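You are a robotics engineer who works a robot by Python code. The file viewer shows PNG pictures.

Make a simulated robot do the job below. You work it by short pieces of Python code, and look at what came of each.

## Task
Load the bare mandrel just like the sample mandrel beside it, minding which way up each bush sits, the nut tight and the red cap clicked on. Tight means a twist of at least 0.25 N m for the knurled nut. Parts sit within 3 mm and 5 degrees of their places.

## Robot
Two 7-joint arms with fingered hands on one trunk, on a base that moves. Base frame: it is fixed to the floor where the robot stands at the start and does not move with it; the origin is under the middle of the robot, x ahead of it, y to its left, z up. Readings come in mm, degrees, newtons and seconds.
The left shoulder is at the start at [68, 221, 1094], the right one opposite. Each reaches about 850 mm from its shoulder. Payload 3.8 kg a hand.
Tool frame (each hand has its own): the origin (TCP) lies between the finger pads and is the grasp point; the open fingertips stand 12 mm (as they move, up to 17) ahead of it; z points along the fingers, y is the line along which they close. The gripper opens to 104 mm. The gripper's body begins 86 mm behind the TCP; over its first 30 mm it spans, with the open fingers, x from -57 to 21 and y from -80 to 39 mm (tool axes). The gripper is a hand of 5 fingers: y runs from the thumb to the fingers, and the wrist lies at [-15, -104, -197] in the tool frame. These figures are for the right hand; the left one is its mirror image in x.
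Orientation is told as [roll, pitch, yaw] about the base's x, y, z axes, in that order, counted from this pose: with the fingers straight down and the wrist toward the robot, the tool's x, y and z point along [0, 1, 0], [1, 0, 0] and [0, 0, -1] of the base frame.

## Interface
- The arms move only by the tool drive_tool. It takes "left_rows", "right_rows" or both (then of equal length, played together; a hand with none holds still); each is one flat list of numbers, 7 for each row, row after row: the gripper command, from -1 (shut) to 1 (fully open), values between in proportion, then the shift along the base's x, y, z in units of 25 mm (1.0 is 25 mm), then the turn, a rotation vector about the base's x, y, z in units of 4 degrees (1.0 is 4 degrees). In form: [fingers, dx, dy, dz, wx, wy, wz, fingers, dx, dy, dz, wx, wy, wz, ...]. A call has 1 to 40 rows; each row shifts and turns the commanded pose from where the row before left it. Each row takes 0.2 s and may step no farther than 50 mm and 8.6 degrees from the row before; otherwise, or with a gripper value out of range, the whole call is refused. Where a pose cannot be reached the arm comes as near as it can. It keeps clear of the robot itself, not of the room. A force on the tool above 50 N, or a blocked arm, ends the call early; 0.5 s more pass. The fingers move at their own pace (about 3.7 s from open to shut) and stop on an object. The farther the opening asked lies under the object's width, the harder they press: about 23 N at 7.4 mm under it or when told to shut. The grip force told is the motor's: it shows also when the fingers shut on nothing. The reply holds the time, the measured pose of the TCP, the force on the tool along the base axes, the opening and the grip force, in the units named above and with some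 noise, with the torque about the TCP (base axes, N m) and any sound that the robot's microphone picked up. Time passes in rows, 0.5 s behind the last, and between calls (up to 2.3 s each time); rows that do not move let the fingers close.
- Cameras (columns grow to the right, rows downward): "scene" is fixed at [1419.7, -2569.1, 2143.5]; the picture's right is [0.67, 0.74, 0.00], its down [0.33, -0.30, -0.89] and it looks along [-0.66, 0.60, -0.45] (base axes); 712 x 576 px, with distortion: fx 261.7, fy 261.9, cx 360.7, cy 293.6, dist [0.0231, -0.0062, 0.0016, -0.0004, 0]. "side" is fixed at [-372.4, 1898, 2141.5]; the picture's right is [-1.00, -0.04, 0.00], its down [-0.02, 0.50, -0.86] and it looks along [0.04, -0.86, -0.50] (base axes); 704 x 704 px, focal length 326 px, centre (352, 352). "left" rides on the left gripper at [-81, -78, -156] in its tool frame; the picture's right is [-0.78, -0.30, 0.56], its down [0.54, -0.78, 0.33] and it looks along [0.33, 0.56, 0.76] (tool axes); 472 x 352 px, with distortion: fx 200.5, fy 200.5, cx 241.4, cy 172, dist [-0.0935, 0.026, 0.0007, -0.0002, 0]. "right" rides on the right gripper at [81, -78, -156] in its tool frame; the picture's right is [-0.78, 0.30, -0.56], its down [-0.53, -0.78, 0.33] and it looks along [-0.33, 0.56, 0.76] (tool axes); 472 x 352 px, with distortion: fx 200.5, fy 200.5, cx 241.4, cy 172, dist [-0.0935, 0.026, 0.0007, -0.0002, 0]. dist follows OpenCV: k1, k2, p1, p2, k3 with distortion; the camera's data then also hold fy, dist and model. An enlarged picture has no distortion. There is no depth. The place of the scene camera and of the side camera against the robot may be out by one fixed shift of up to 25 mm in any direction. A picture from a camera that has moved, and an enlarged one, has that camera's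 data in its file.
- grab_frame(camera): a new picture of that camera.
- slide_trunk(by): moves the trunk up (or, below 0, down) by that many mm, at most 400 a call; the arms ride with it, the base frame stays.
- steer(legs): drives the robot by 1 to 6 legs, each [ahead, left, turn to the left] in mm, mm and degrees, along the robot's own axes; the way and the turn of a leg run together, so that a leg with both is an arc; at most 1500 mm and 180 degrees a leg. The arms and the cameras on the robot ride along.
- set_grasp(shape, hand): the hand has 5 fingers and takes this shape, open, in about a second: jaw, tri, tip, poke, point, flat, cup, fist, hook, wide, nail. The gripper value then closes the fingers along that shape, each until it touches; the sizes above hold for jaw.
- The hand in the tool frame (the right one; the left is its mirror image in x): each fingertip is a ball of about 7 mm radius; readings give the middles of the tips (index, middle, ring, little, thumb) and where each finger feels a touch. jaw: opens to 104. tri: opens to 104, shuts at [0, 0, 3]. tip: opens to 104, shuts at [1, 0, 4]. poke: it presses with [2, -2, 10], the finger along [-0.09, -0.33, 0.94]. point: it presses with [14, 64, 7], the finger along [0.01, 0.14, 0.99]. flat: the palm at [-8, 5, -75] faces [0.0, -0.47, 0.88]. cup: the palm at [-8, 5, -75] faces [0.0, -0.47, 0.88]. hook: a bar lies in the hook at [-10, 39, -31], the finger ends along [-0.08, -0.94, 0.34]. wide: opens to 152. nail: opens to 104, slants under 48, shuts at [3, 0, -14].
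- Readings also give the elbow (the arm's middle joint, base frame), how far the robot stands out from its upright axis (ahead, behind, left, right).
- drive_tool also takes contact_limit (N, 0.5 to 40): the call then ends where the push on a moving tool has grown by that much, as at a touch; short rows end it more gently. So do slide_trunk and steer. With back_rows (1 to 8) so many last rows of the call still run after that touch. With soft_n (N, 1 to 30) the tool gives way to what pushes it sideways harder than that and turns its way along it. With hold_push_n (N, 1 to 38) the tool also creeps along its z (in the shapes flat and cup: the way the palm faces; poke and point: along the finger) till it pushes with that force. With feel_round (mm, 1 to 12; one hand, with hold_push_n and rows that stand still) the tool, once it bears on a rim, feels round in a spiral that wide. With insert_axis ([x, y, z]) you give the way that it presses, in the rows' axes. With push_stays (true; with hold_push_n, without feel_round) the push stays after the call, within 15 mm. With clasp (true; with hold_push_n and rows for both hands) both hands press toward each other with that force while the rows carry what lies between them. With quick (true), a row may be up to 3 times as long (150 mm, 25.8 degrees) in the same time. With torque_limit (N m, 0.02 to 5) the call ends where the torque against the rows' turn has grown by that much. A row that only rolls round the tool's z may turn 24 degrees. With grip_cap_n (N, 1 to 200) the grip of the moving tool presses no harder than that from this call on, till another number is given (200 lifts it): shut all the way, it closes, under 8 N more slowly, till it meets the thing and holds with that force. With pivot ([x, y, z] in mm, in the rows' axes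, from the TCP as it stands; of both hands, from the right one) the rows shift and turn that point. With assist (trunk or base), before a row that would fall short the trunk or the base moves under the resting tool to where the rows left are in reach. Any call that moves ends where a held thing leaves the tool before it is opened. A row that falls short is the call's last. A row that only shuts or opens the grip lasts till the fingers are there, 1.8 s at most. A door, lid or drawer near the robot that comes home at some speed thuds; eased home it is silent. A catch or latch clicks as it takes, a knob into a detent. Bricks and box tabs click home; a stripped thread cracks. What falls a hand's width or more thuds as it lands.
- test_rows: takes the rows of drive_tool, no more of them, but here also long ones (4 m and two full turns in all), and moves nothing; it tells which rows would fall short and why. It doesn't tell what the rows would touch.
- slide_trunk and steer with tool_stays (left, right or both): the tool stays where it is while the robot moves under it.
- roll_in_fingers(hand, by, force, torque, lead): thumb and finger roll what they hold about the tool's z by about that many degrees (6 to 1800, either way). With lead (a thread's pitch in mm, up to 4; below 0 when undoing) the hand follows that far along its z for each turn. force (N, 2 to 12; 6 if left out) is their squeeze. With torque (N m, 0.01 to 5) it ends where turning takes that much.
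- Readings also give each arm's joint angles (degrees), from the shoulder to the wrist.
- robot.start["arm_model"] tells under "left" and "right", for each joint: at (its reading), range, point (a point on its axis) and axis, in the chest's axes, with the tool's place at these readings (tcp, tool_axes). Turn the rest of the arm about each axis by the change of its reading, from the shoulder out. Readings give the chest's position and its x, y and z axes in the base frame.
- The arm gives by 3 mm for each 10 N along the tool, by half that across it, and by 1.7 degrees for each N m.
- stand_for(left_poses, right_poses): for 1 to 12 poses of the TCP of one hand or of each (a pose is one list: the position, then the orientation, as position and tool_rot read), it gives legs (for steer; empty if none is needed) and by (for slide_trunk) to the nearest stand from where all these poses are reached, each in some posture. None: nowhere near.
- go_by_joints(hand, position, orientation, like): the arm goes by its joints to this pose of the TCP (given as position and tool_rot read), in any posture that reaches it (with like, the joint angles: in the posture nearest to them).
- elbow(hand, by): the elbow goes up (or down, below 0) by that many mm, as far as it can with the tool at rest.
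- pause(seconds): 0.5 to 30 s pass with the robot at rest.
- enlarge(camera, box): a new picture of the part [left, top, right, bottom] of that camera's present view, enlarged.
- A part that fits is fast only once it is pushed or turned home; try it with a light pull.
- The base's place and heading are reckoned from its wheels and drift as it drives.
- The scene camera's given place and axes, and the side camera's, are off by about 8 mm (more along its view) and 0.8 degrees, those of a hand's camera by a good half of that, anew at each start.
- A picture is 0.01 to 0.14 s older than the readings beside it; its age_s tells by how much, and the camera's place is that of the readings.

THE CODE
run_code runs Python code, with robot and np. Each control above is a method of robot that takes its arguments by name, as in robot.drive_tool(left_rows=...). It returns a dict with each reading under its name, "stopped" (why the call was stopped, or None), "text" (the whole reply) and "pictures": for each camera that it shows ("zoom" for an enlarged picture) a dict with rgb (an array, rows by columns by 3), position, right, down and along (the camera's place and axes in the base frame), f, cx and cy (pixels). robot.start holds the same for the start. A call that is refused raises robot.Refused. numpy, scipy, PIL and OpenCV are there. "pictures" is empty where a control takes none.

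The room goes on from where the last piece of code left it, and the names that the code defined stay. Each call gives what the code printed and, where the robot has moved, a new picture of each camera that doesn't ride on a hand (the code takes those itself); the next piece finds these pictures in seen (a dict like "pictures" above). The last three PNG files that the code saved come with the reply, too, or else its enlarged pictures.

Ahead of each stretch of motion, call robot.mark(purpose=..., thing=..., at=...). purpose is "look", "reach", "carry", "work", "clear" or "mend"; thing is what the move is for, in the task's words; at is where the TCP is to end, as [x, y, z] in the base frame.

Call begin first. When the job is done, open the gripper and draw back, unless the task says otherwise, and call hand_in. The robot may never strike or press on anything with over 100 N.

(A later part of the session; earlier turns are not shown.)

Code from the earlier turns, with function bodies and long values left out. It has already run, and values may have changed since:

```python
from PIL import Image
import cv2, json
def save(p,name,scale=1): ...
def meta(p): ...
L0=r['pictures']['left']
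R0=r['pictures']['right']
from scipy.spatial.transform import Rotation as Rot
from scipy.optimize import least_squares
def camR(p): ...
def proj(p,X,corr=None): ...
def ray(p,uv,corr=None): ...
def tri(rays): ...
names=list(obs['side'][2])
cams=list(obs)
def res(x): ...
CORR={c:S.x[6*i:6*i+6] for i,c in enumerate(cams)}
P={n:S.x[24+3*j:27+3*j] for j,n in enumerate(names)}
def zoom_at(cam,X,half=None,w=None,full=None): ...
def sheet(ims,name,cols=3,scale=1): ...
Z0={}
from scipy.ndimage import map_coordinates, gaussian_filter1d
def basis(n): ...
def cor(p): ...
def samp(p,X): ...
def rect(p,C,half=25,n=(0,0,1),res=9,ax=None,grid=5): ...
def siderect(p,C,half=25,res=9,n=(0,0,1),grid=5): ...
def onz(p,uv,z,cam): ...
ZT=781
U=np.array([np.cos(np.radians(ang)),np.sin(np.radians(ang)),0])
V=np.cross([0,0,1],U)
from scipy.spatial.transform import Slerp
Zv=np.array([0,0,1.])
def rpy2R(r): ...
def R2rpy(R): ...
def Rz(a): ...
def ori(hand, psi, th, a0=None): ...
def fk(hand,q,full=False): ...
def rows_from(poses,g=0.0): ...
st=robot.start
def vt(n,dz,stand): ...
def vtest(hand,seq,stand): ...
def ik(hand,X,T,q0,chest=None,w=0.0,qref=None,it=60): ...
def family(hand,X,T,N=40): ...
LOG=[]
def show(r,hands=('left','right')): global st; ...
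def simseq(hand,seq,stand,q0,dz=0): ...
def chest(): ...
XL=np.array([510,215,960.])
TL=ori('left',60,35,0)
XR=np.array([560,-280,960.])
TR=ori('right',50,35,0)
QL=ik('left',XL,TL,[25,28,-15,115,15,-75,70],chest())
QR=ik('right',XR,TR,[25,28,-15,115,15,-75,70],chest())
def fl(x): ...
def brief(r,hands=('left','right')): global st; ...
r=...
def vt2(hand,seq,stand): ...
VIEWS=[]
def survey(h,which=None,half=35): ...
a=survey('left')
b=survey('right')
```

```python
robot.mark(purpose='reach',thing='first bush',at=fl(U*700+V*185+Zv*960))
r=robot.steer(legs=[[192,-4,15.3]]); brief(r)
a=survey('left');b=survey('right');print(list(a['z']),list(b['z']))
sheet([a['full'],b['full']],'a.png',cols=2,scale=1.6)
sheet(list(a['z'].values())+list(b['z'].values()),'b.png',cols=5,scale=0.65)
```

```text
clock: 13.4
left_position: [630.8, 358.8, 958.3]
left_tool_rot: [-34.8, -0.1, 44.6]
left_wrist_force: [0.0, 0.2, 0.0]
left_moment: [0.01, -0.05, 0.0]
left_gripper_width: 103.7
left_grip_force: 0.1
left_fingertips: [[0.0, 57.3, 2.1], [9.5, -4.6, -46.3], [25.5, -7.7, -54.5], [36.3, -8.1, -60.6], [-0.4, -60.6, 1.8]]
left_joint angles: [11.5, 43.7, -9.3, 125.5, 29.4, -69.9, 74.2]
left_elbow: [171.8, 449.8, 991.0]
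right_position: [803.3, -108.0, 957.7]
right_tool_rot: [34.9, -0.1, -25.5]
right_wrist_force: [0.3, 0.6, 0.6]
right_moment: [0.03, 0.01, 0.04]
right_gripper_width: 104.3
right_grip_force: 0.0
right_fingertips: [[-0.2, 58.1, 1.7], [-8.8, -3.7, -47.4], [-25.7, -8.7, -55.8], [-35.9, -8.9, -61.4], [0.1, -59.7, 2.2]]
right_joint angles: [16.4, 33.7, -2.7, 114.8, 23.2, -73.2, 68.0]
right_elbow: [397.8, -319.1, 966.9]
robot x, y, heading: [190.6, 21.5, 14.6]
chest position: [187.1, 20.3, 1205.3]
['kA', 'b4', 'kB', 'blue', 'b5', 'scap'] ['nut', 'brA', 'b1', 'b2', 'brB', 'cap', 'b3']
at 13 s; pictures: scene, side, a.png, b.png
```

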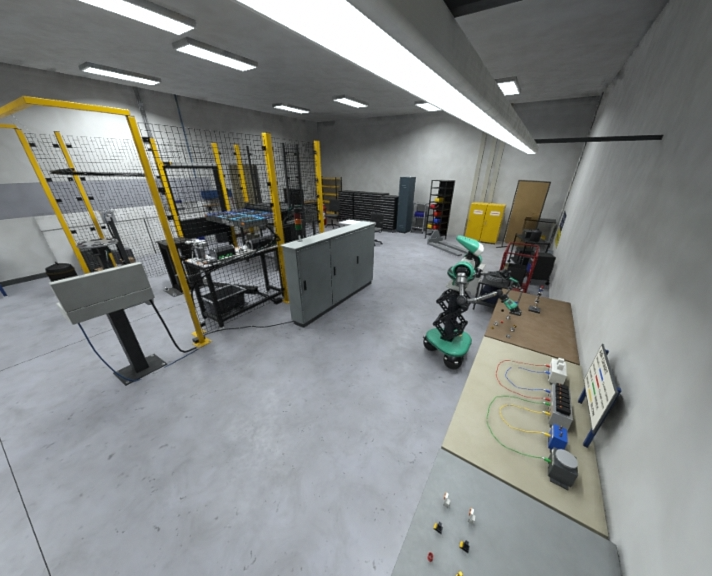

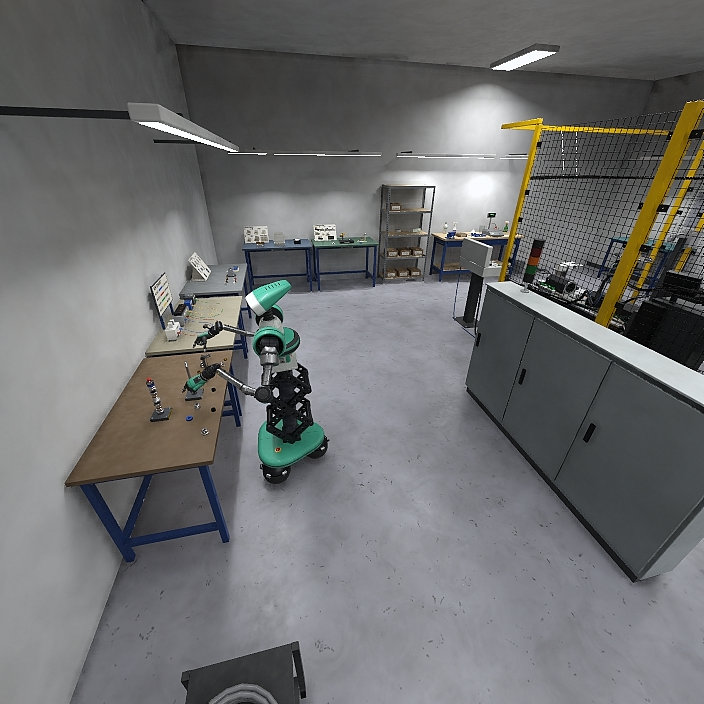

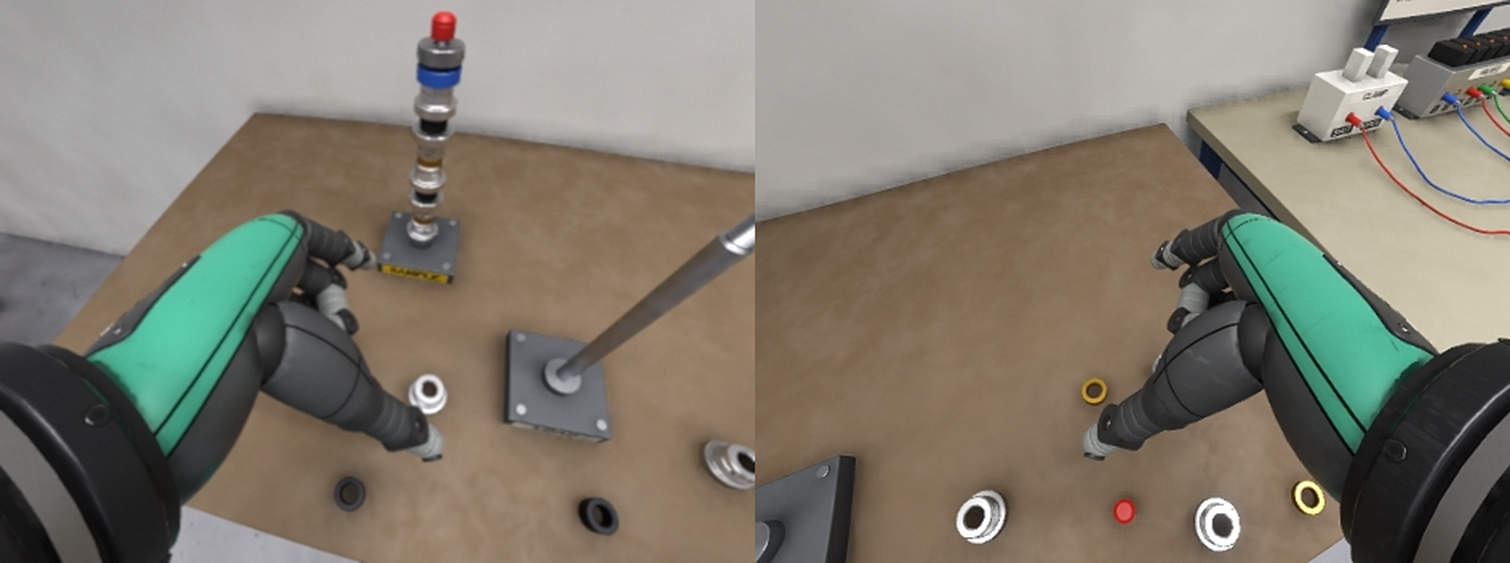

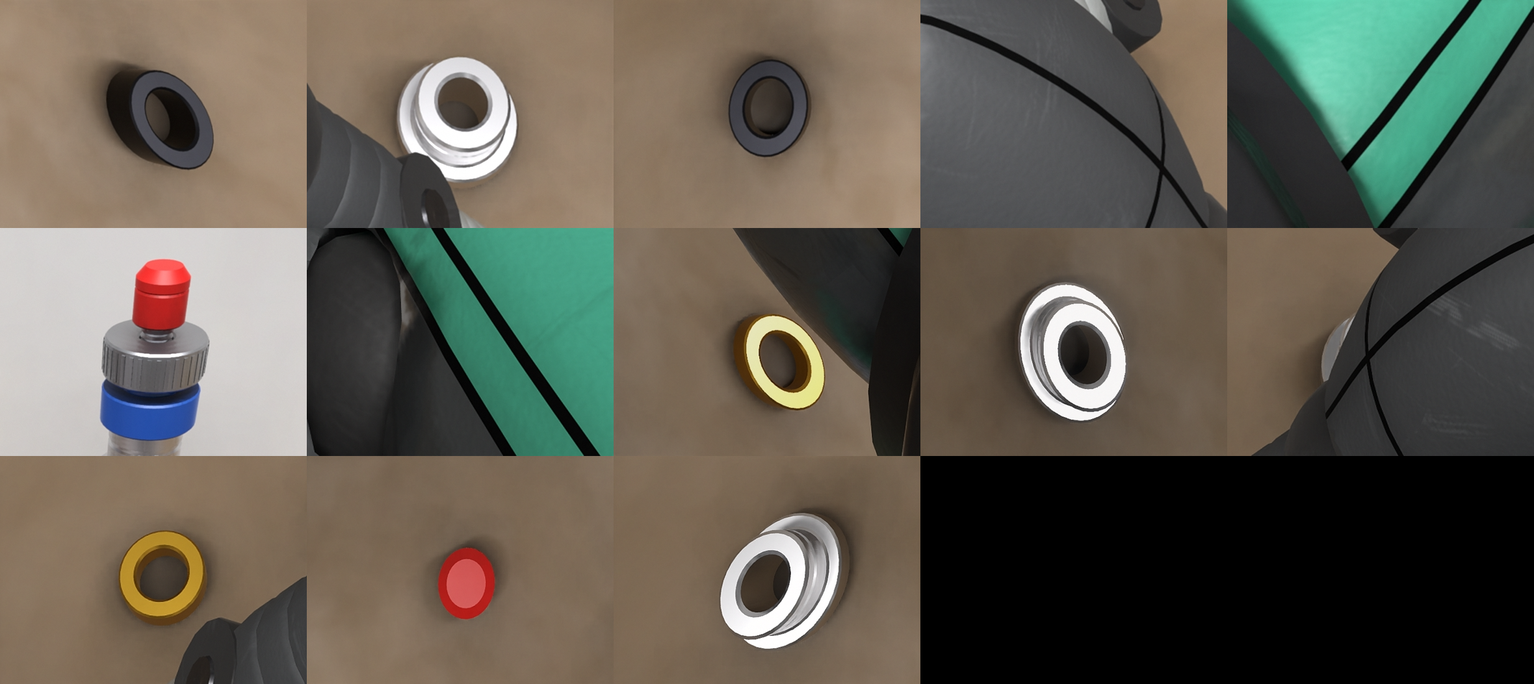

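```python
from scipy.optimize import minimize
from scipy.ndimage import gaussian_filter
def ringprof(ri,ro,h,ci,co): return [(ri,-h+ci),(ri,-ci),(ri+ci,0),(ro-co,0),(ro,-co),(ro,-h+co),(ro-co,-h),(ri+ci,-h)]
DIM={'bush':[8.25,15,28,1,1,20,19],'brass':[8.25,13.5,9.5,.8,.8],'black':[8.25,13.3,18,.7,.7],'blue':[8.25,19,12,.7,.7],'nut':[6.4,19.5,12,1,1],'cap':[6.5,9.6,4,17],'top':[5,2.2,7.7,36.5,6,34.8]}
def profile(kind,d=None):
    d=DIM[kind] if d is None else d
    if kind=='bush':
        ri,ro,h,ci,co,rf,hn=d
        return [(ri,-h+ci),(ri,-ci),(ri+ci,0),(ro-co,0),(ro,-co),(ro,-hn),(rf-co,-hn),(rf,-hn-co),(rf,-h+co),(rf-co,-h),(ri+ci,-h)],[0,1,2,3,4,6,7,8,9,10]
    if kind=='cap':
        return [(0,0),(d[0],0),(d[1],-d[2]),(d[1],-d[3]),(0,-d[3])],[1,2,3]
    if kind=='top':
        return [(0,0),(d[0],0),(d[0],-d[1]),(d[4]-.1,-d[1]-1),(d[4]-.1,-d[5]),(d[2],-d[3]),(d[2],-60),(0,-60)],[1,2,5]
    return ringprof(*d),list(range(8))
def kind(n): return {'nut':'nut','cap':'cap','scap':'cap','top':'top','blue':'blue'}.get(n) or ('brass' if n[:2]=='br' else 'black' if n[0]=='k' else 'bush')
def edges(k,C,n,campos,d=None,vis=None):
    pr,idx=profile(k,d);a,b,n=basis(n);ph=np.linspace(0,2*np.pi,90,endpoint=False)
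    er=np.cos(ph)[:,None]*a+np.sin(ph)[:,None]*b;et=np.cross(n,er)
    X=[C+pr[i][0]*er+pr[i][1]*n for i in idx];T=[et]*len(idx)
    v=campos-C;v=v-n*(v@n);D=np.linalg.norm(v);v=v/D;w=np.cross(n,v)
    pr0,_=profile(k)
    for i in range(len(pr)-1):
        if pr0[i][0]==pr0[i+1][0] and pr0[i][1]>pr0[i+1][1]+3:
            r_=pr[i][0];c=min(r_/D,1);m=int(pr0[i][1]-pr0[i+1][1]);zz=np.linspace(pr[i][1],pr[i+1][1],m)
            for s in (1,-1): X.append(C+r_*(c*v+s*np.sqrt(1-c*c)*w)+zz[:,None]*n);T.append(np.tile(n,(m,1)))
    X=np.concatenate(X);T=np.concatenate(T)
    if vis is None:
        m=np.zeros((800,300),np.uint8);cv2.fillPoly(m,[np.round(np.array([(r_*10,-z*10+20) for r_,z in pr])).astype(np.int32)],1)
        m=cv2.erode(m,np.ones((3,3),np.uint8))
        dd=campos-X;dd/=np.linalg.norm(dd,axis=1)[:,None];Y=X[:,None]+dd[:,None]*np.arange(.3,50,.3)[None,:,None]-C
        z=Y@n;rr=np.sqrt(np.maximum((Y*Y).sum(-1)-z*z,0))
        vis=~m[np.clip(np.round(-z*10+20),0,799).astype(int),np.clip(np.round(rr*10),0,299).astype(int)].any(1)
    return X[vis],T[vis],vis
def grads(p,s):
    s=round(s,1);g=p.setdefault('_g',{})
    if s not in g:
        im=cv2.GaussianBlur(np.sqrt(np.asarray(p['rgb'],np.float32)+4)*16,(0,0),s)
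        gx=cv2.Sobel(im,cv2.CV_32F,1,0)/8*s;gy=cv2.Sobel(im,cv2.CV_32F,0,1)/8*s
        g[s]=np.stack([(gx*gx).sum(-1),(gx*gy).sum(-1),(gy*gy).sum(-1)])
    return g[s]
def campos(p): return np.array(p['position'],float)+cor(p)[:3]@camR(p)
def score(p,X,T,s):
    uv=proj(p,np.r_[X,X+T*.1],cor(p));t=uv[len(X):]-uv[:len(X)];uv=uv[:len(X)];L=np.linalg.norm(t,axis=1);t/=L[:,None]
    G=[map_coordinates(g,[uv[:,1]-.5,uv[:,0]-.5],order=1) for g in grads(p,s)]
    e=G[0]*t[:,1]**2-2*G[1]*t[:,0]*t[:,1]+G[2]*t[:,0]**2;tot=G[0]+G[2]+1e-6
    val=(np.maximum(e,0)+4)**.25*(e/tot)**2
    return (val*L).sum()/L.sum()
def ppm(p,C): return p['f']/((C-p['position'])@p['along'])
def fit2(p,k,C,n=Zv,search=4,plane=False):
    cp=campos(p);a,b,_=basis(n if plane else C-cp);X,T,vis=edges(k,C,n,cp);m=ppm(p,C)
    s1=max(1,.5*m);g=np.arange(-search,search+.1,.7)
    best=max(((score(p,X+i*a+j*b,T,s1),i,j) for i in g for j in g));x=np.array(best[1:])
    s2=max(.8,.18*m)
    r=minimize(lambda x:-score(p,X+x[0]*a+x[1]*b,T,s2),x,method='Nelder-Mead',options=dict(initial_simplex=[x,x+[.4,0],x+[0,.4]],xatol=.01,fatol=1e-4))
    return C+r.x[0]*a+r.x[1]*b,-r.fun
def overlay(p,k,C,n=Zv,im=None,col=(0,255,0)):
    im=np.asarray(p['rgb']).astype(np.uint8).copy() if im is None else im
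    for u,v in proj(p,edges(k,C,n,campos(p))[0],cor(p)):
        if 0<=u<im.shape[1] and 0<=v<im.shape[0]: im[int(v),int(u)]=col
    return im
def crop(p,im,C,half=30,size=350):
    u,v=proj(p,C,cor(p))[0];h=half*ppm(p,C)
    return np.array(Image.fromarray(im).crop((int(u-h),int(v-h),int(u+h),int(v+h))).resize((size,size),Image.LANCZOS))
good={0:['b1','b2','brB','cap','b3','kA','top'],1:['nut','brA','b1','b2','brB','cap','b3'],2:['kA','b4','kB','scap'],3:['brA','b1','brB','cap','b3']}
OBS=[] # (view id, epoch, name, picture, uv)
ims=[]
import time;t0=time.time()
for i in good:
    for n in good[i]:
        p=VIEWS[i]['z'][n];C,s=fit2(p,kind(n),P[n],search=6);OBS.append([i,int(i>=2),n,p,C]);print(i,n,C-P[n],round(s,2));ims.append(crop(p,overlay(p,kind(n),C),C-[0,0,8]))
print(time.time()-t0)
sheet(ims[:12],'a.png',cols=4);sheet(ims[12:],'b.png',cols=4)
```

```text
0 b1 [2.94 0.67 1.63] 3.11
0 b2 [2.98 1.92 1.68] 3.11
0 brB [2.54 1.8  1.55] 3.21
0 cap [3.24 0.65 2.17] 3.2
0 b3 [2.4  2.03 1.19] 3.4
0 kA [2.47 2.56 1.07] 3.31
0 top [1.19 1.45 4.61] 3.26
1 nut [-1.09  2.7  -1.54] 3.77
1 brA [-2.32  3.28 -1.51] 3.42
1 b1 [-1.51  2.11 -0.41] 3.55
1 b2 [-1.95  4.11 -0.86] 3.66
1 brB [-2.58  2.59 -1.18] 3.31
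1 cap [-1.8   3.35  0.4 ] 3.38
1 b3 [-3.38  2.16 -0.6 ] 3.56
2 kA [ 0.35 -2.24  1.2 ] 3.5
2 b4 [ 1.52 -0.38  0.44] 3.87
2 kB [ 1.01 -0.05 -0.06] 3.58
2 scap [ 2.17 -2.6   4.51] 2.99
3 brA [-6.14 -1.17  0.94] 4.59
3 b1 [-4.08 -2.14  0.8 ] 4.61
3 brB [-3.57 -2.36 -1.3 ] 3.68
3 cap [-4.49 -1.4   0.04] 4.57
3 b3 [-3.76 -1.14 -0.53] 4.57
3.3205208778381348
at 13 s; pictures: a.png, b.png
```

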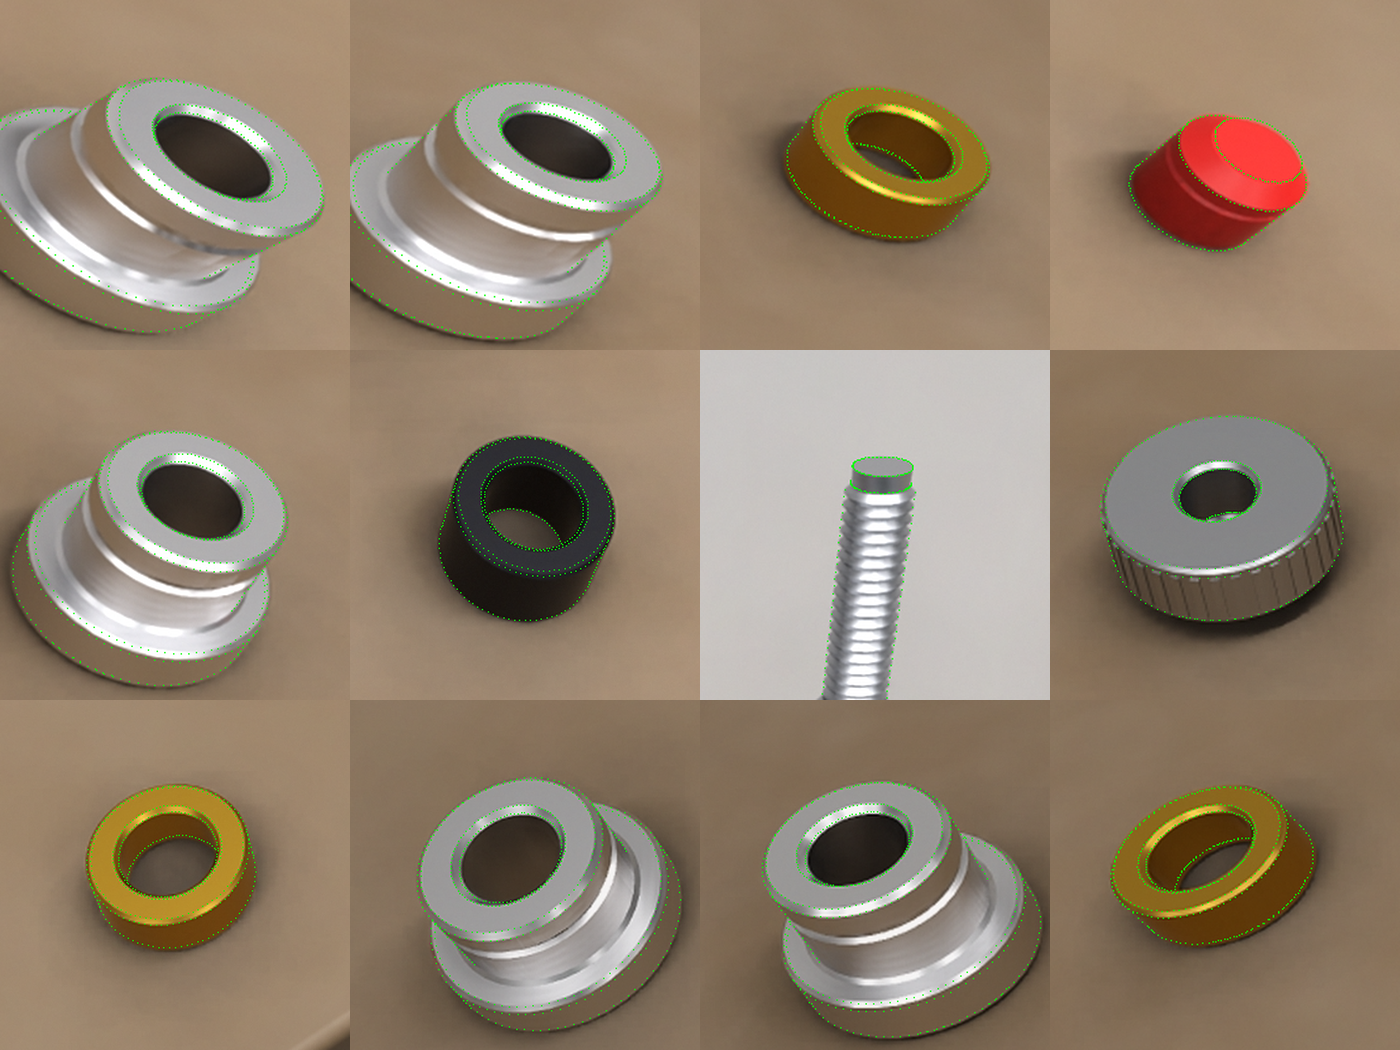

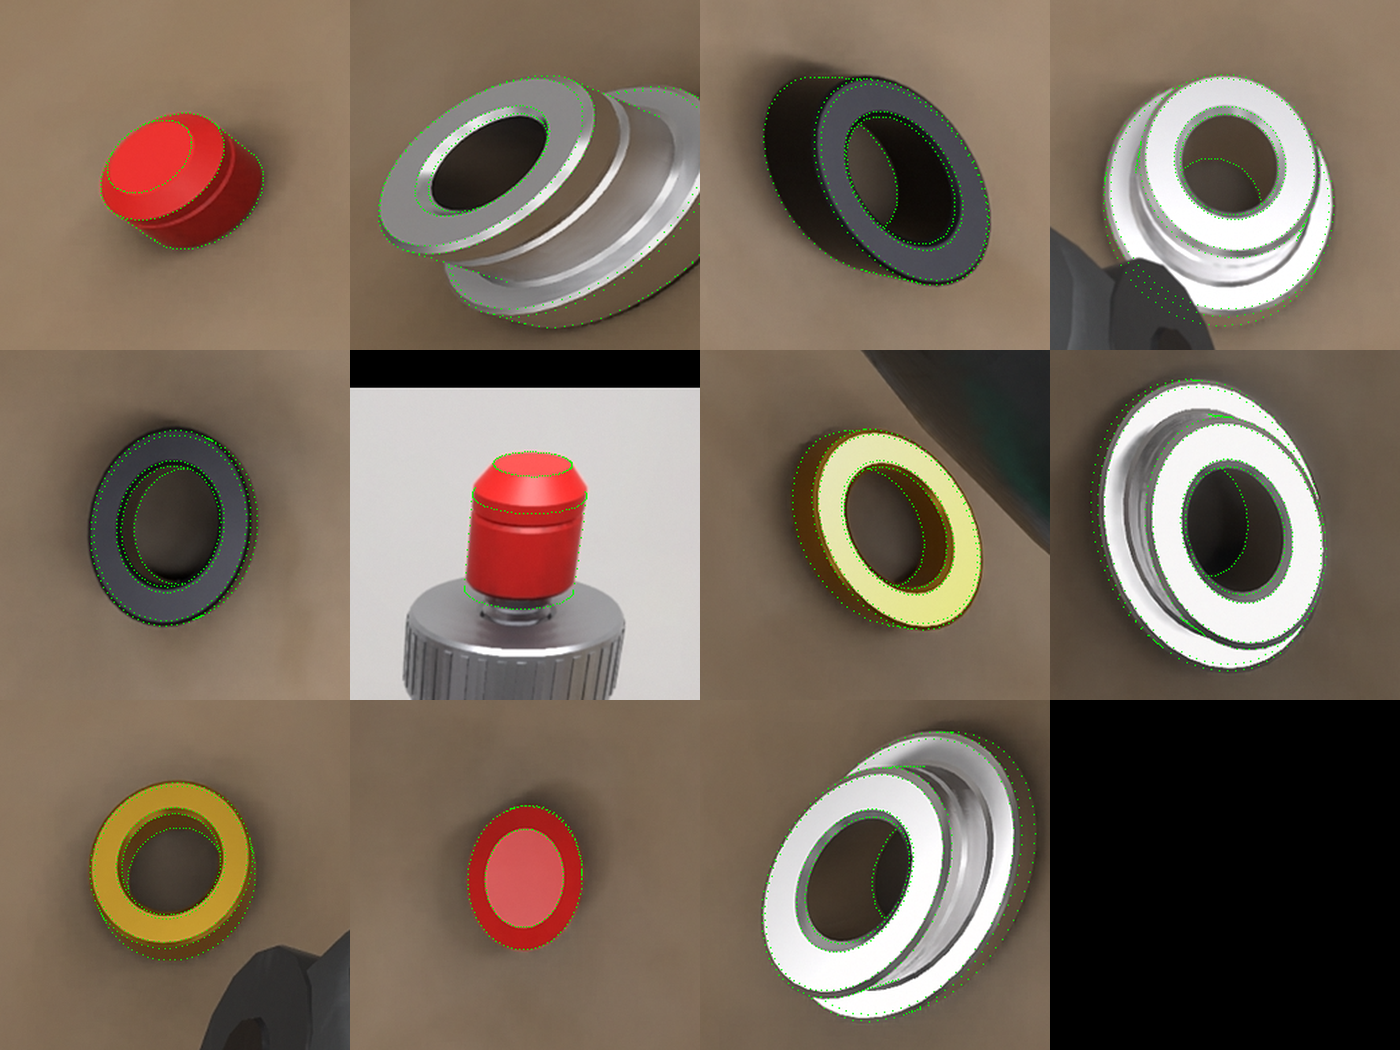

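```python
OB=[dict(v=o[0],ep=o[1],n=o[2],p=o[3],uv=proj(o[3],o[4],cor(o[3]))[0]) for o in OBS]
for (c,n),p in Z0.items():
    C,s=fit2(p,kind(n),P[n],search=4);OB.append(dict(v='s'+c,ep=0 if c in('left','right') else 2,n=n,p=p,uv=proj(p,C,cor(p))[0]))
def height(n):
    k=kind(n);return DIM[k][3] if k=='cap' else DIM[k][2]
EP=np.zeros(3);DEPTH=[]
def bundle(verbose=True):
    global ZT,EP,VN
    vs=sorted({str(o['v']) for o in OB if o['ep']<2});nv=len(vs);nn=len(names)
    sg={'side':[15,15,15,.6,.6,.6],'scene':[15,15,15,.6,.6,.6],'left':[3,3,4,.3,.3,.3],'right':[3,3,4,.3,.3,.3]}
    def unpack(x): return {c:x[6*i:6*i+6] for i,c in enumerate(cams)},x[24:24+3*nn].reshape(-1,3),x[24+3*nn:27+3*nn],x[27+3*nn],x[28+3*nn:].reshape(-1,6)
    Rm=np.array([camR(o['p']) for o in OB]);Cp=np.array([o['p']['position'] for o in OB],float);F=np.array([o['p']['f'] for o in OB])
    D=np.array([np.r_[(o['uv']-[o['p']['cx'],o['p']['cy']])/o['p']['f'],1] for o in OB]);D/=np.linalg.norm(D,axis=1)[:,None]
    ni=[names.index(o['n']) for o in OB];ci=[cams.index(o['p']['cam']) for o in OB];ep=np.array([o['ep'] for o in OB]);vi=[vs.index(str(o['v'])) if o['ep']<2 else nv for o in OB]
    def Ys(x):
        co,X,e,zt,vn=unpack(x);Xo=X[ni].copy();Xo[ep==0]=Xo[ep==0]@Rz(e[2]).T+[e[0],e[1],0]
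        Y=np.einsum('nij,nj->ni',Rm,Xo-Cp);w=np.r_[vn,np.zeros((1,6))][vi];t=np.array([0,35,188.])
        Y=Rot.from_rotvec(np.radians(w[:,3:])).apply(Y-t)+t-w[:,:3]
        c=x[:24].reshape(4,6)[ci];return Rot.from_rotvec(np.radians(c[:,3:])).apply(Y-c[:,:3])
    def res(x):
        co,X,e,zt,vn=unpack(x);Y=Ys(x);d=np.linalg.norm(Y,axis=1)
        r=np.cross(Y,D)/(0.1+0.5*d/F)[:,None]
        return np.r_[r.ravel(),np.concatenate([co[c]/sg[c] for c in cams]),e/[4,4,.5],(vn/[.7,.7,.7,.13,.13,.13]).ravel(),[(X[j,2]-zt-height(n))/.2 for j,n in enumerate(names) if n not in('top','scap','nut')]]
    x0=np.r_[np.concatenate([CORR[c] for c in cams]),np.concatenate([P[n] for n in names]),EP,ZT,np.zeros(6*nv)]
    S=least_squares(res,x0,loss='soft_l1',f_scale=2.5);co,X,EP,ZT,vn=unpack(S.x);VN=dict(zip(vs,vn))
    sd=np.sqrt(np.diag(np.linalg.inv(S.jac.T@S.jac)))
    CORR.update(co);P.update({n:X[j] for j,n in enumerate(names)})
    Y=Ys(S.x)
    for o,y,rr in zip(OB,Y,S.fun[:3*len(OB)].reshape(-1,3)): o['d']=np.linalg.norm(y);o['res']=np.linalg.norm(rr)
    if verbose:
        print('cost',S.cost,len(OB),'EP',EP,'ZT',ZT,sd[27+3*nn]);[print(c,co[c],sd[6*i:6*i+6]) for i,c in enumerate(cams)];[print(v,VN[v]) for v in vs]
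        print([(o['v'],o['n'],round(o['res'],1)) for o in OB if o['res']>2.5])
        for j,n in enumerate(names): print(n,P[n],sd[24+3*j:27+3*j])
def oC(o):
    c,d=ray(o['p'],o['uv'],cor(o['p']));return c+d*o['d']
def refit_dims():
    for k in DIM:
        os_=[o for o in OB if kind(o['n'])==k and o['ep']<2];d0=np.array(DIM[k],float)
        Cs=[oC(o) for o in os_];vis=[edges(k,C,Zv,campos(o['p']))[2] for o,C in zip(os_,Cs)]
        def f(d): return -np.mean([score(o['p'],*edges(k,C,Zv,campos(o['p']),list(d),v)[:2],max(.8,.18*ppm(o['p'],C))) for o,C,v in zip(os_,Cs,vis)])
        r=minimize(f,d0,method='Nelder-Mead',options=dict(initial_simplex=np.r_[[d0],d0+.2*np.eye(len(d0))],xatol=.02,fatol=1e-3,maxfev=200));DIM[k]=[float(v) for v in r.x];print(k,r.x,round(r.fun,3))
    for o in OB:
        C,s=fit2(o['p'],kind(o['n']),oC(o),search=0);o['uv']=proj(o['p'],C,cor(o['p']))[0]
t0=time.time()
bundle(False);refit_dims();bundle(False);refit_dims();bundle();print(time.time()-t0)
```

```text
bush [ 7.97 14.86 28.23  1.23  0.91 19.91 18.05] -3.969
brass [ 8.04 13.44  9.9   0.74  0.57] -3.832
black [ 8.62 13.15 17.86  0.04  0.05] -3.919
blue [ 7.73 19.07 11.12  0.28  0.16] -3.866
nut [ 6.31 19.03 12.13  0.92  0.64] -4.062
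cap [ 6.48  9.46  3.77 15.81] -3.561
top [ 4.91  2.4   7.67 35.95  5.9  35.14] -3.568
bush [ 7.92 14.91 28.06  1.23  0.93 19.98 17.95] -4.011
brass [ 7.99 13.46  9.92  0.78  0.59] -3.894
black [ 8.66 13.12 17.86  0.02  0.03] -3.987
blue [ 7.82 18.99 10.59  0.1   0.01] -4.1
nut [ 6.31 19.02 12.14  0.91  0.64] -4.098
cap [ 6.48  9.46  3.4  15.74] -3.747
top [ 4.91  2.41  7.66 35.97  5.93 35.41] -3.573
cost 19.913679410053337 75 EP [0.49 0.23 0.32] ZT 782.5001596550635 2.056779448845333
side [  1.85   9.02 -10.44  -0.17  -0.4    0.64] [5.07 2.95 5.08 0.05 0.11 0.1 ]
left [-2.28  1.93  1.17  0.03  0.16  0.19] [1.22 1.05 2.37 0.11 0.1  0.11]
right [1.24 0.77 1.32 0.03 0.12 0.01] [1.17 1.19 2.27 0.12 0.11 0.13]
scene [-1.49 -9.16 22.94 -0.46 -0.21  0.36] [6.28 3.76 6.88 0.07 0.12 0.09]
0 [ 0.19  0.09 -0.1  -0.   -0.   -0.02]
1 [-0.16 -0.15 -0.12  0.01 -0.01 -0.07]
2 [-0.12  0.07  0.09 -0.01  0.03  0.04]
3 [ 0.13  0.1   0.39 -0.01  0.01  0.03]
sleft [-0.19 -0.06  0.04  0.01 -0.01  0.02]
sright [ 0.09  0.09 -0.22 -0.01  0.03  0.04]
[]
nut [ 852.64 -290.41  798.54] [2.19 1.41 2.07]
brA [ 696.67 -251.83  792.48] [2.05 1.35 2.07]
b1 [ 691.65 -163.12  810.52] [1.99 1.24 2.06]
b2 [ 834.75 -148.07  810.51] [2.07 1.23 2.05]
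brB [823.47 -64.96 792.37] [2.03 1.15 2.06]
cap [713.19 -84.2  798.56] [1.96 1.17 2.06]
b3 [724.2   40.21 810.49] [1.94 1.11 2.06]
kA [625.26 149.81 800.15] [1.91 1.15 2.07]
b4 [656.07 328.48 810.51] [1.96 1.23 2.06]
kB [541.65 354.04 800.22] [1.97 1.31 2.07]
blue [654.9  439.4  793.39] [2.05 1.35 2.07]
b5 [510.18 550.3  810.57] [2.13 1.57 2.07]
top [ 726.84  213.07 1054.19] [1.87 1.14 1.87]
scap [ 837.26  418.4  1060.15] [2.02 1.31 1.88]
9.9530930519104
at 13 s; pictures: none, as the robot has not moved
```

```python
def pose(h,s=None):
    s=st if s is None else s
    return np.array(s[h+'_position'],float),rpy2R(s[h+'_tool_rot'])
def tips(h,s=None):
    s=st if s is None else s
    X,T=pose(h,s);return X+np.array(s[h+'_fingertips'])@T.T
ims=[]
for h in ('left','right'):
    for i in (0,4):
        C=tips(h)[i];p=zoom_at(h,C,half=18);im=p['rgb'].copy();a,b,_=basis(C-campos(p));ph=np.linspace(0,6.28,60)
        for u,v in proj(p,C+7*(np.cos(ph)[:,None]*a+np.sin(ph)[:,None]*b),cor(p)): cv2.circle(im,(int(u),int(v)),1,(255,0,0),-1)
        ims.append(im)
    X,T=pose(h);print(h,(p['position']-X)@T,camR(p)@T)
sheet(ims,'a.png',cols=2,scale=1.3)
```

```text
left [ -82.91  -77.13 -156.39] [[-0.78 -0.3   0.56]
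 [ 0.53 -0.78  0.33]
 [ 0.33  0.55  0.76]]
right [  82.36  -76.78 -157.54] [[-0.78  0.3  -0.56]
 [-0.54 -0.78  0.33]
 [-0.33  0.56  0.76]]
at 13 s; pictures: a.png
```

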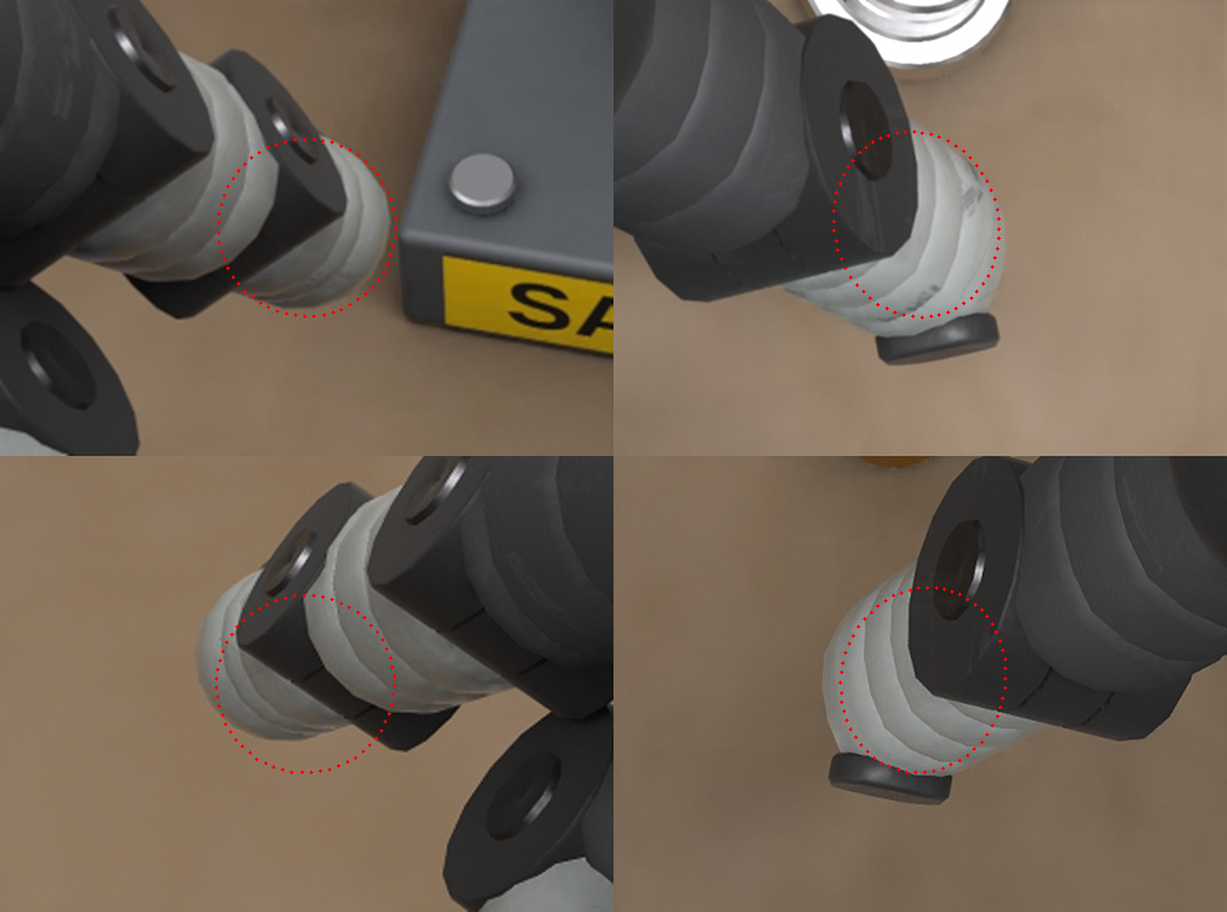

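```python
PAIR={'left':[],'right':[]}
def addpair(h,p,s):
    X,T=pose(h,s);PAIR[h].append(((p['position']-X)@T,camR(p)@T))
addpair('left',L0,robot.start);addpair('right',R0,robot.start)
for v in VIEWS: addpair(v['cam'],v['full'],v['st'])
def mount(h):
    M=np.diag([-1,1,1.]);o=[];R=[]
    for hh in PAIR:
        for a,b in PAIR[hh]:
            o.append(a if hh==h else M@a);R.append(b if hh==h else M@b@M)
    return np.mean(o,0),Rot.from_matrix(R).mean().as_matrix()
def tcp_of(p,h):
    o,R=MOUNT[h];T=camR(p).T@R;return np.array(p['position'])-T@o,T
MOUNT={h:mount(h) for h in PAIR}
print(MOUNT)
for h,p in [('left',L0),('right',R0)]+[(v['cam'],v['full']) for v in VIEWS]:
    X,T=tcp_of(p,h);print(h,X,R2rpy(T),p['position'])
for h in PAIR: print([a for a,b in PAIR[h]])
```

```text
{'left': (array([ -82.08,  -76.91, -156.03]), array([[-0.78, -0.3 ,  0.56],
       [ 0.54, -0.78,  0.33],
       [ 0.33,  0.56,  0.76]])), 'right': (array([  82.08,  -76.91, -156.03]), array([[-0.78,  0.3 , -0.56],
       [-0.54, -0.78,  0.33],
       [-0.33,  0.56,  0.76]]))}
left [ 402.82  336.19 1272.83] [-0.05 -0.02  0.03] [ 325.9  254.2 1428.9]
right [ 482.51  -66.81 1230.54] [-0.01 -0.04 -0.07] [ 405.6   15.4 1386.5]
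left [510.38 215.33 959.2 ] [-34.97  -0.15  30.03] [ 432.3  195.8 1133.9]
right [ 559.3  -280.61  958.73] [ 35.09  -0.06 -40.09] [ 485.8 -248.2 1133.5]
left [631.01 358.1  959.04] [-34.87  -0.06  44.64] [ 560.8  319.5 1133.9]
right [ 803.32 -108.54  959.18] [ 34.92  -0.15 -25.43] [ 724.   -95.2 1133.9]
[array([ -81.13,  -77.58, -154.5 ]), array([ -82.83,  -75.8 , -155.35]), array([ -82.91,  -77.13, -156.39])]
[array([  81.87,  -77.17, -156.82]), array([  81.38,  -77.01, -155.57]), array([  82.36,  -76.78, -157.54])]
at 13 s; pictures: none, as the robot has not moved
```

```python
CMD={'left':tcp_of(VIEWS[2]['full'],'left'),'right':tcp_of(VIEWS[3]['full'],'right')}
GR={'left':1.0,'right':1.0}
def gw(w): return float(np.clip(2*w/104-1,-1,1))
def plan(h,wps,v=42,w=7.8,sm=3,start=None):
    # wps: (X, T or None, [speed mm/row]); returns poses, one per row, corners rounded, eased at both ends
    X0,T0=CMD[h] if start is None else start
    Xs=[np.array(X0)];Ts=[T0];ts=[0]
    for wp in wps:
        X=np.array(wp[0],float);T=Ts[-1] if wp[1] is None else wp[1];vv=wp[2] if len(wp)>2 else v
        ts.append(ts[-1]+max(np.linalg.norm(X-Xs[-1])/vv,np.degrees(Rot.from_matrix(T@Ts[-1].T).magnitude())/w,.05));Xs.append(X);Ts.append(T)
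    ts=np.array(ts);Xs=np.array(Xs);sl=Slerp(ts,Rot.from_matrix(Ts))
    n=max(1,int(np.ceil(ts[-1]+sm*.8)));off=np.linspace(-sm/2,sm/2,21);wt=np.hanning(23)[1:-1];wt/=wt.sum();out=[(Xs[0],Ts[0])]
    for t in np.linspace(-sm*.4,ts[-1]+sm*.4,n+1)[1:-1]:
        tt=np.clip(t+off,0,ts[-1]);out.append((np.array([wt@np.interp(tt,ts,Xs[:,k]) for k in range(3)]),sl(tt).mean(wt).as_matrix()))
    out.append((Xs[-1],Ts[-1]));return out
def mkrows(poses,g):
    rows=np.array(rows_from(poses)).reshape(-1,7);rows[:,0]=g;return rows
def now(h):
    f=robot.grab_frame(camera=h)['pictures'][h];f['cam']=h;return tcp_of(f,h)+(f,)
def after(r,hs,quiet=False):
    global st
    st=r;LOG.append({k:v for k,v in r.items() if k!='pictures'})
    if not quiet:
        skip=('trunk travel','stands out','chest axes','robot x')+tuple(h+'_' for h in ('left','right') if h not in hs)+tuple(h+'_shape' for h in hs)
        print(' | '.join(l for l in r['text'].split('\n') if not l.startswith(skip)))
    if r['stopped']: print('STOPPED',r['stopped'])
    for h in hs:
        X,T,f=now(h);addpair(h,f,r)
        print('   ',h,'cam tcp',X,'-cmd',X-CMD[h][0],np.degrees(Rot.from_matrix(T@CMD[h][1].T).as_rotvec()),'read-cmd',pose(h)[0]-CMD[h][0])
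        if r['stopped']: CMD[h]=(X,T)
def go(h,wps,g=None,v=42,sm=3,tail=0,test=True,w=7.8,**kw):
    poses=plan(h,wps,v=v,sm=sm,w=w);poses+=[poses[-1]]*tail
    if g is None: g=GR[h]
    if callable(g): g=[g(p) for p in poses[1:]]
    rows=mkrows(poses,g);assert len(rows)<=40,len(rows)
    if test:
        t=robot.test_rows(**{h+'_rows':fl4(rows)})['text']
        if not t.startswith('every row'): raise RuntimeError(t)
    r=robot.drive_tool(**{h+'_rows':fl4(rows)},**kw);CMD[h]=poses[-1];GR[h]=float(rows[-1,0]);after(r,[h]);return r
def fl4(a): return [round(float(v),5) for v in np.ravel(a)]
def grip(h,g,n=1,**kw):
    r=robot.drive_tool(**{h+'_rows':[float(g),0,0,0,0,0,0]*n},**kw);GR[h]=g;after(r,[h]);return r
T=ori('left',65,35)
G=P['b4']-[0,0,9]
robot.mark(purpose='reach',thing='first bush',at=fl(G-T@[0,0,7]))
r=go('left',[(G-T@[0,0,7]+[0,0,32],T)],g=gw(52))
a=survey('left');print(list(a['z']));sheet([a['full']]+list(a['z'].values()),'a.png')
```

```text
clock: 15.2 | left_position: [651.7, 332.9, 838.3] | left_tool_rot: [-35.0, -0.1, 40.3] | left_wrist_force: [-1.0, 0.1, -0.5] | left_moment: [-0.02, -0.01, 0.01] | left_gripper_width: 50.1 | left_grip_force: 0.0 | left_fingertips: [[0.1, 32.0, 4.0], [9.5, -4.6, -46.3], [25.0, -7.0, -55.2], [35.4, -7.9, -61.7], [0.0, -34.4, 3.2]] | left_joint angles: [8.2, 36.2, -18.5, 110.7, 20.8, -51.9, 68.7] | left_elbow: [168.2, 410.5, 962.6] | left joints allow a turn about the tool's z of: [40.0, -90.0] | chest position: [186.0, 19.3, 1205.5]
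    left cam tcp [650.76 331.49 837.78] -cmd [-2.71 -0.06 -1.47] [ 0.15 -0.14  0.04] read-cmd [-1.77  1.36 -0.94]
['kA', 'b4', 'kB', 'blue']
at 15 s; pictures: scene, side, a.png
```

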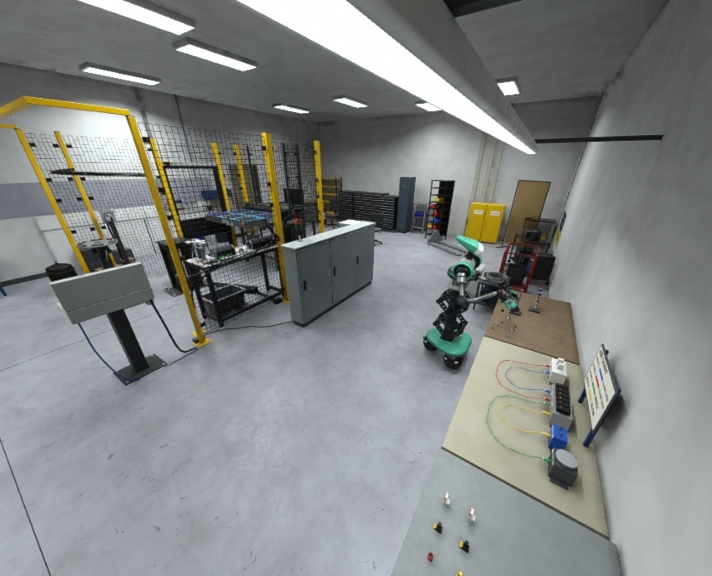

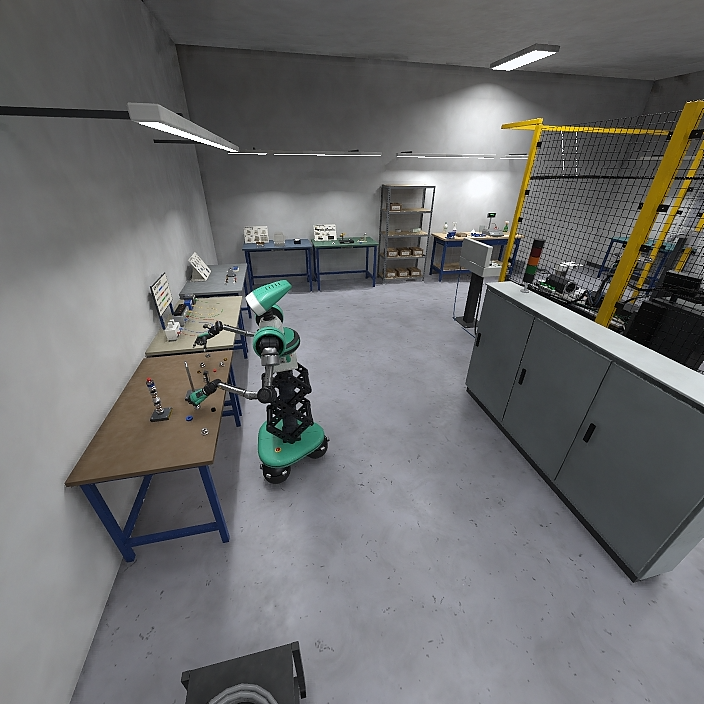

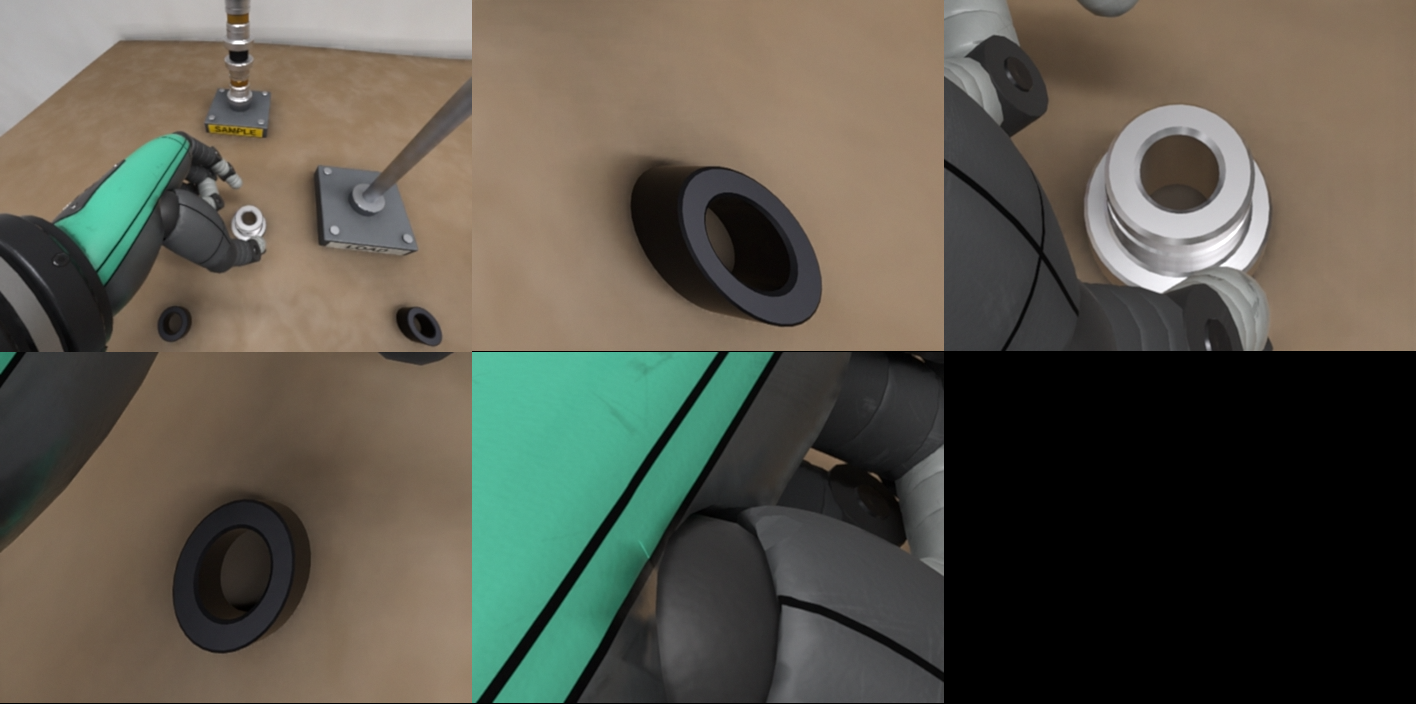

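```python
def addobs(vi,ns,search=4,ep=1):
    v=VIEWS[vi];vi=vi%len(VIEWS);ims=[]
    for n in ns:
        p=v['z'][n];C,s=fit2(p,kind(n),P[n],search=search);OB.append(dict(v=vi,ep=ep,n=n,p=p,uv=proj(p,C,cor(p))[0]));print(n,C-P[n],round(s,2));ims.append(crop(p,overlay(p,kind(n),C),C-[0,0,5],half=12 if kind(n)=='bolt' else 28,size=280))
    return ims
f=VIEWS[-1]['full']
bl={'m1':(328,172),'m2':(389,175),'m3':(335,232),'m4':(409,238),'s1':(219,93),'s2':(262,94),'s3':(216,119),'s4':(261,121)}
f2=VIEWS[2]['full']
bl2={'m1':(520,337),'m2':(590,347),'m3':(521,410),'m4':(601,425),'s1':(398,217),'s2':(452,222),'s3':(390,257),'s4':(448,262)}
for n in bl: print(n,tri([ray(f,bl[n],CORR['left']),ray(f2,np.array(bl2[n])/1.6,CORR['left'])]),onz(f,bl[n],ZT+22,'left'))
p=zoom_at('left',onz(f,(365,205),ZT+22,'left'),half=75);save(p,'a.png',2)
sheet([siderect(p,np.r_[P['top'][:2],ZT+30],half=30),rect(p,onz(f,bl['m3'],ZT+22,'left'),half=10,res=27)],'b.png',cols=2)
```

```text
m1 [763.98 257.28 791.  ] [752.46 258.71 804.5 ]
m2 [775.24 186.91 809.39] [779.43 182.54 804.5 ]
m3 [685.13 234.33 787.45] [676.43 238.43 804.5 ]
m4 [696.18 166.74 811.31] [699.66 161.59 804.5 ]
s1 [863.11 468.94 800.17] [854.44 466.91 804.5 ]
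s2 [893.36 395.88 797.22] [880.66 394.33 804.5 ]
s3 [798.56 445.32 794.1 ] [788.27 438.04 804.5 ]
s4 [827.46 374.68 790.77] [810.75 371.01 804.5 ]
at 15 s; pictures: a.png, b.png
```

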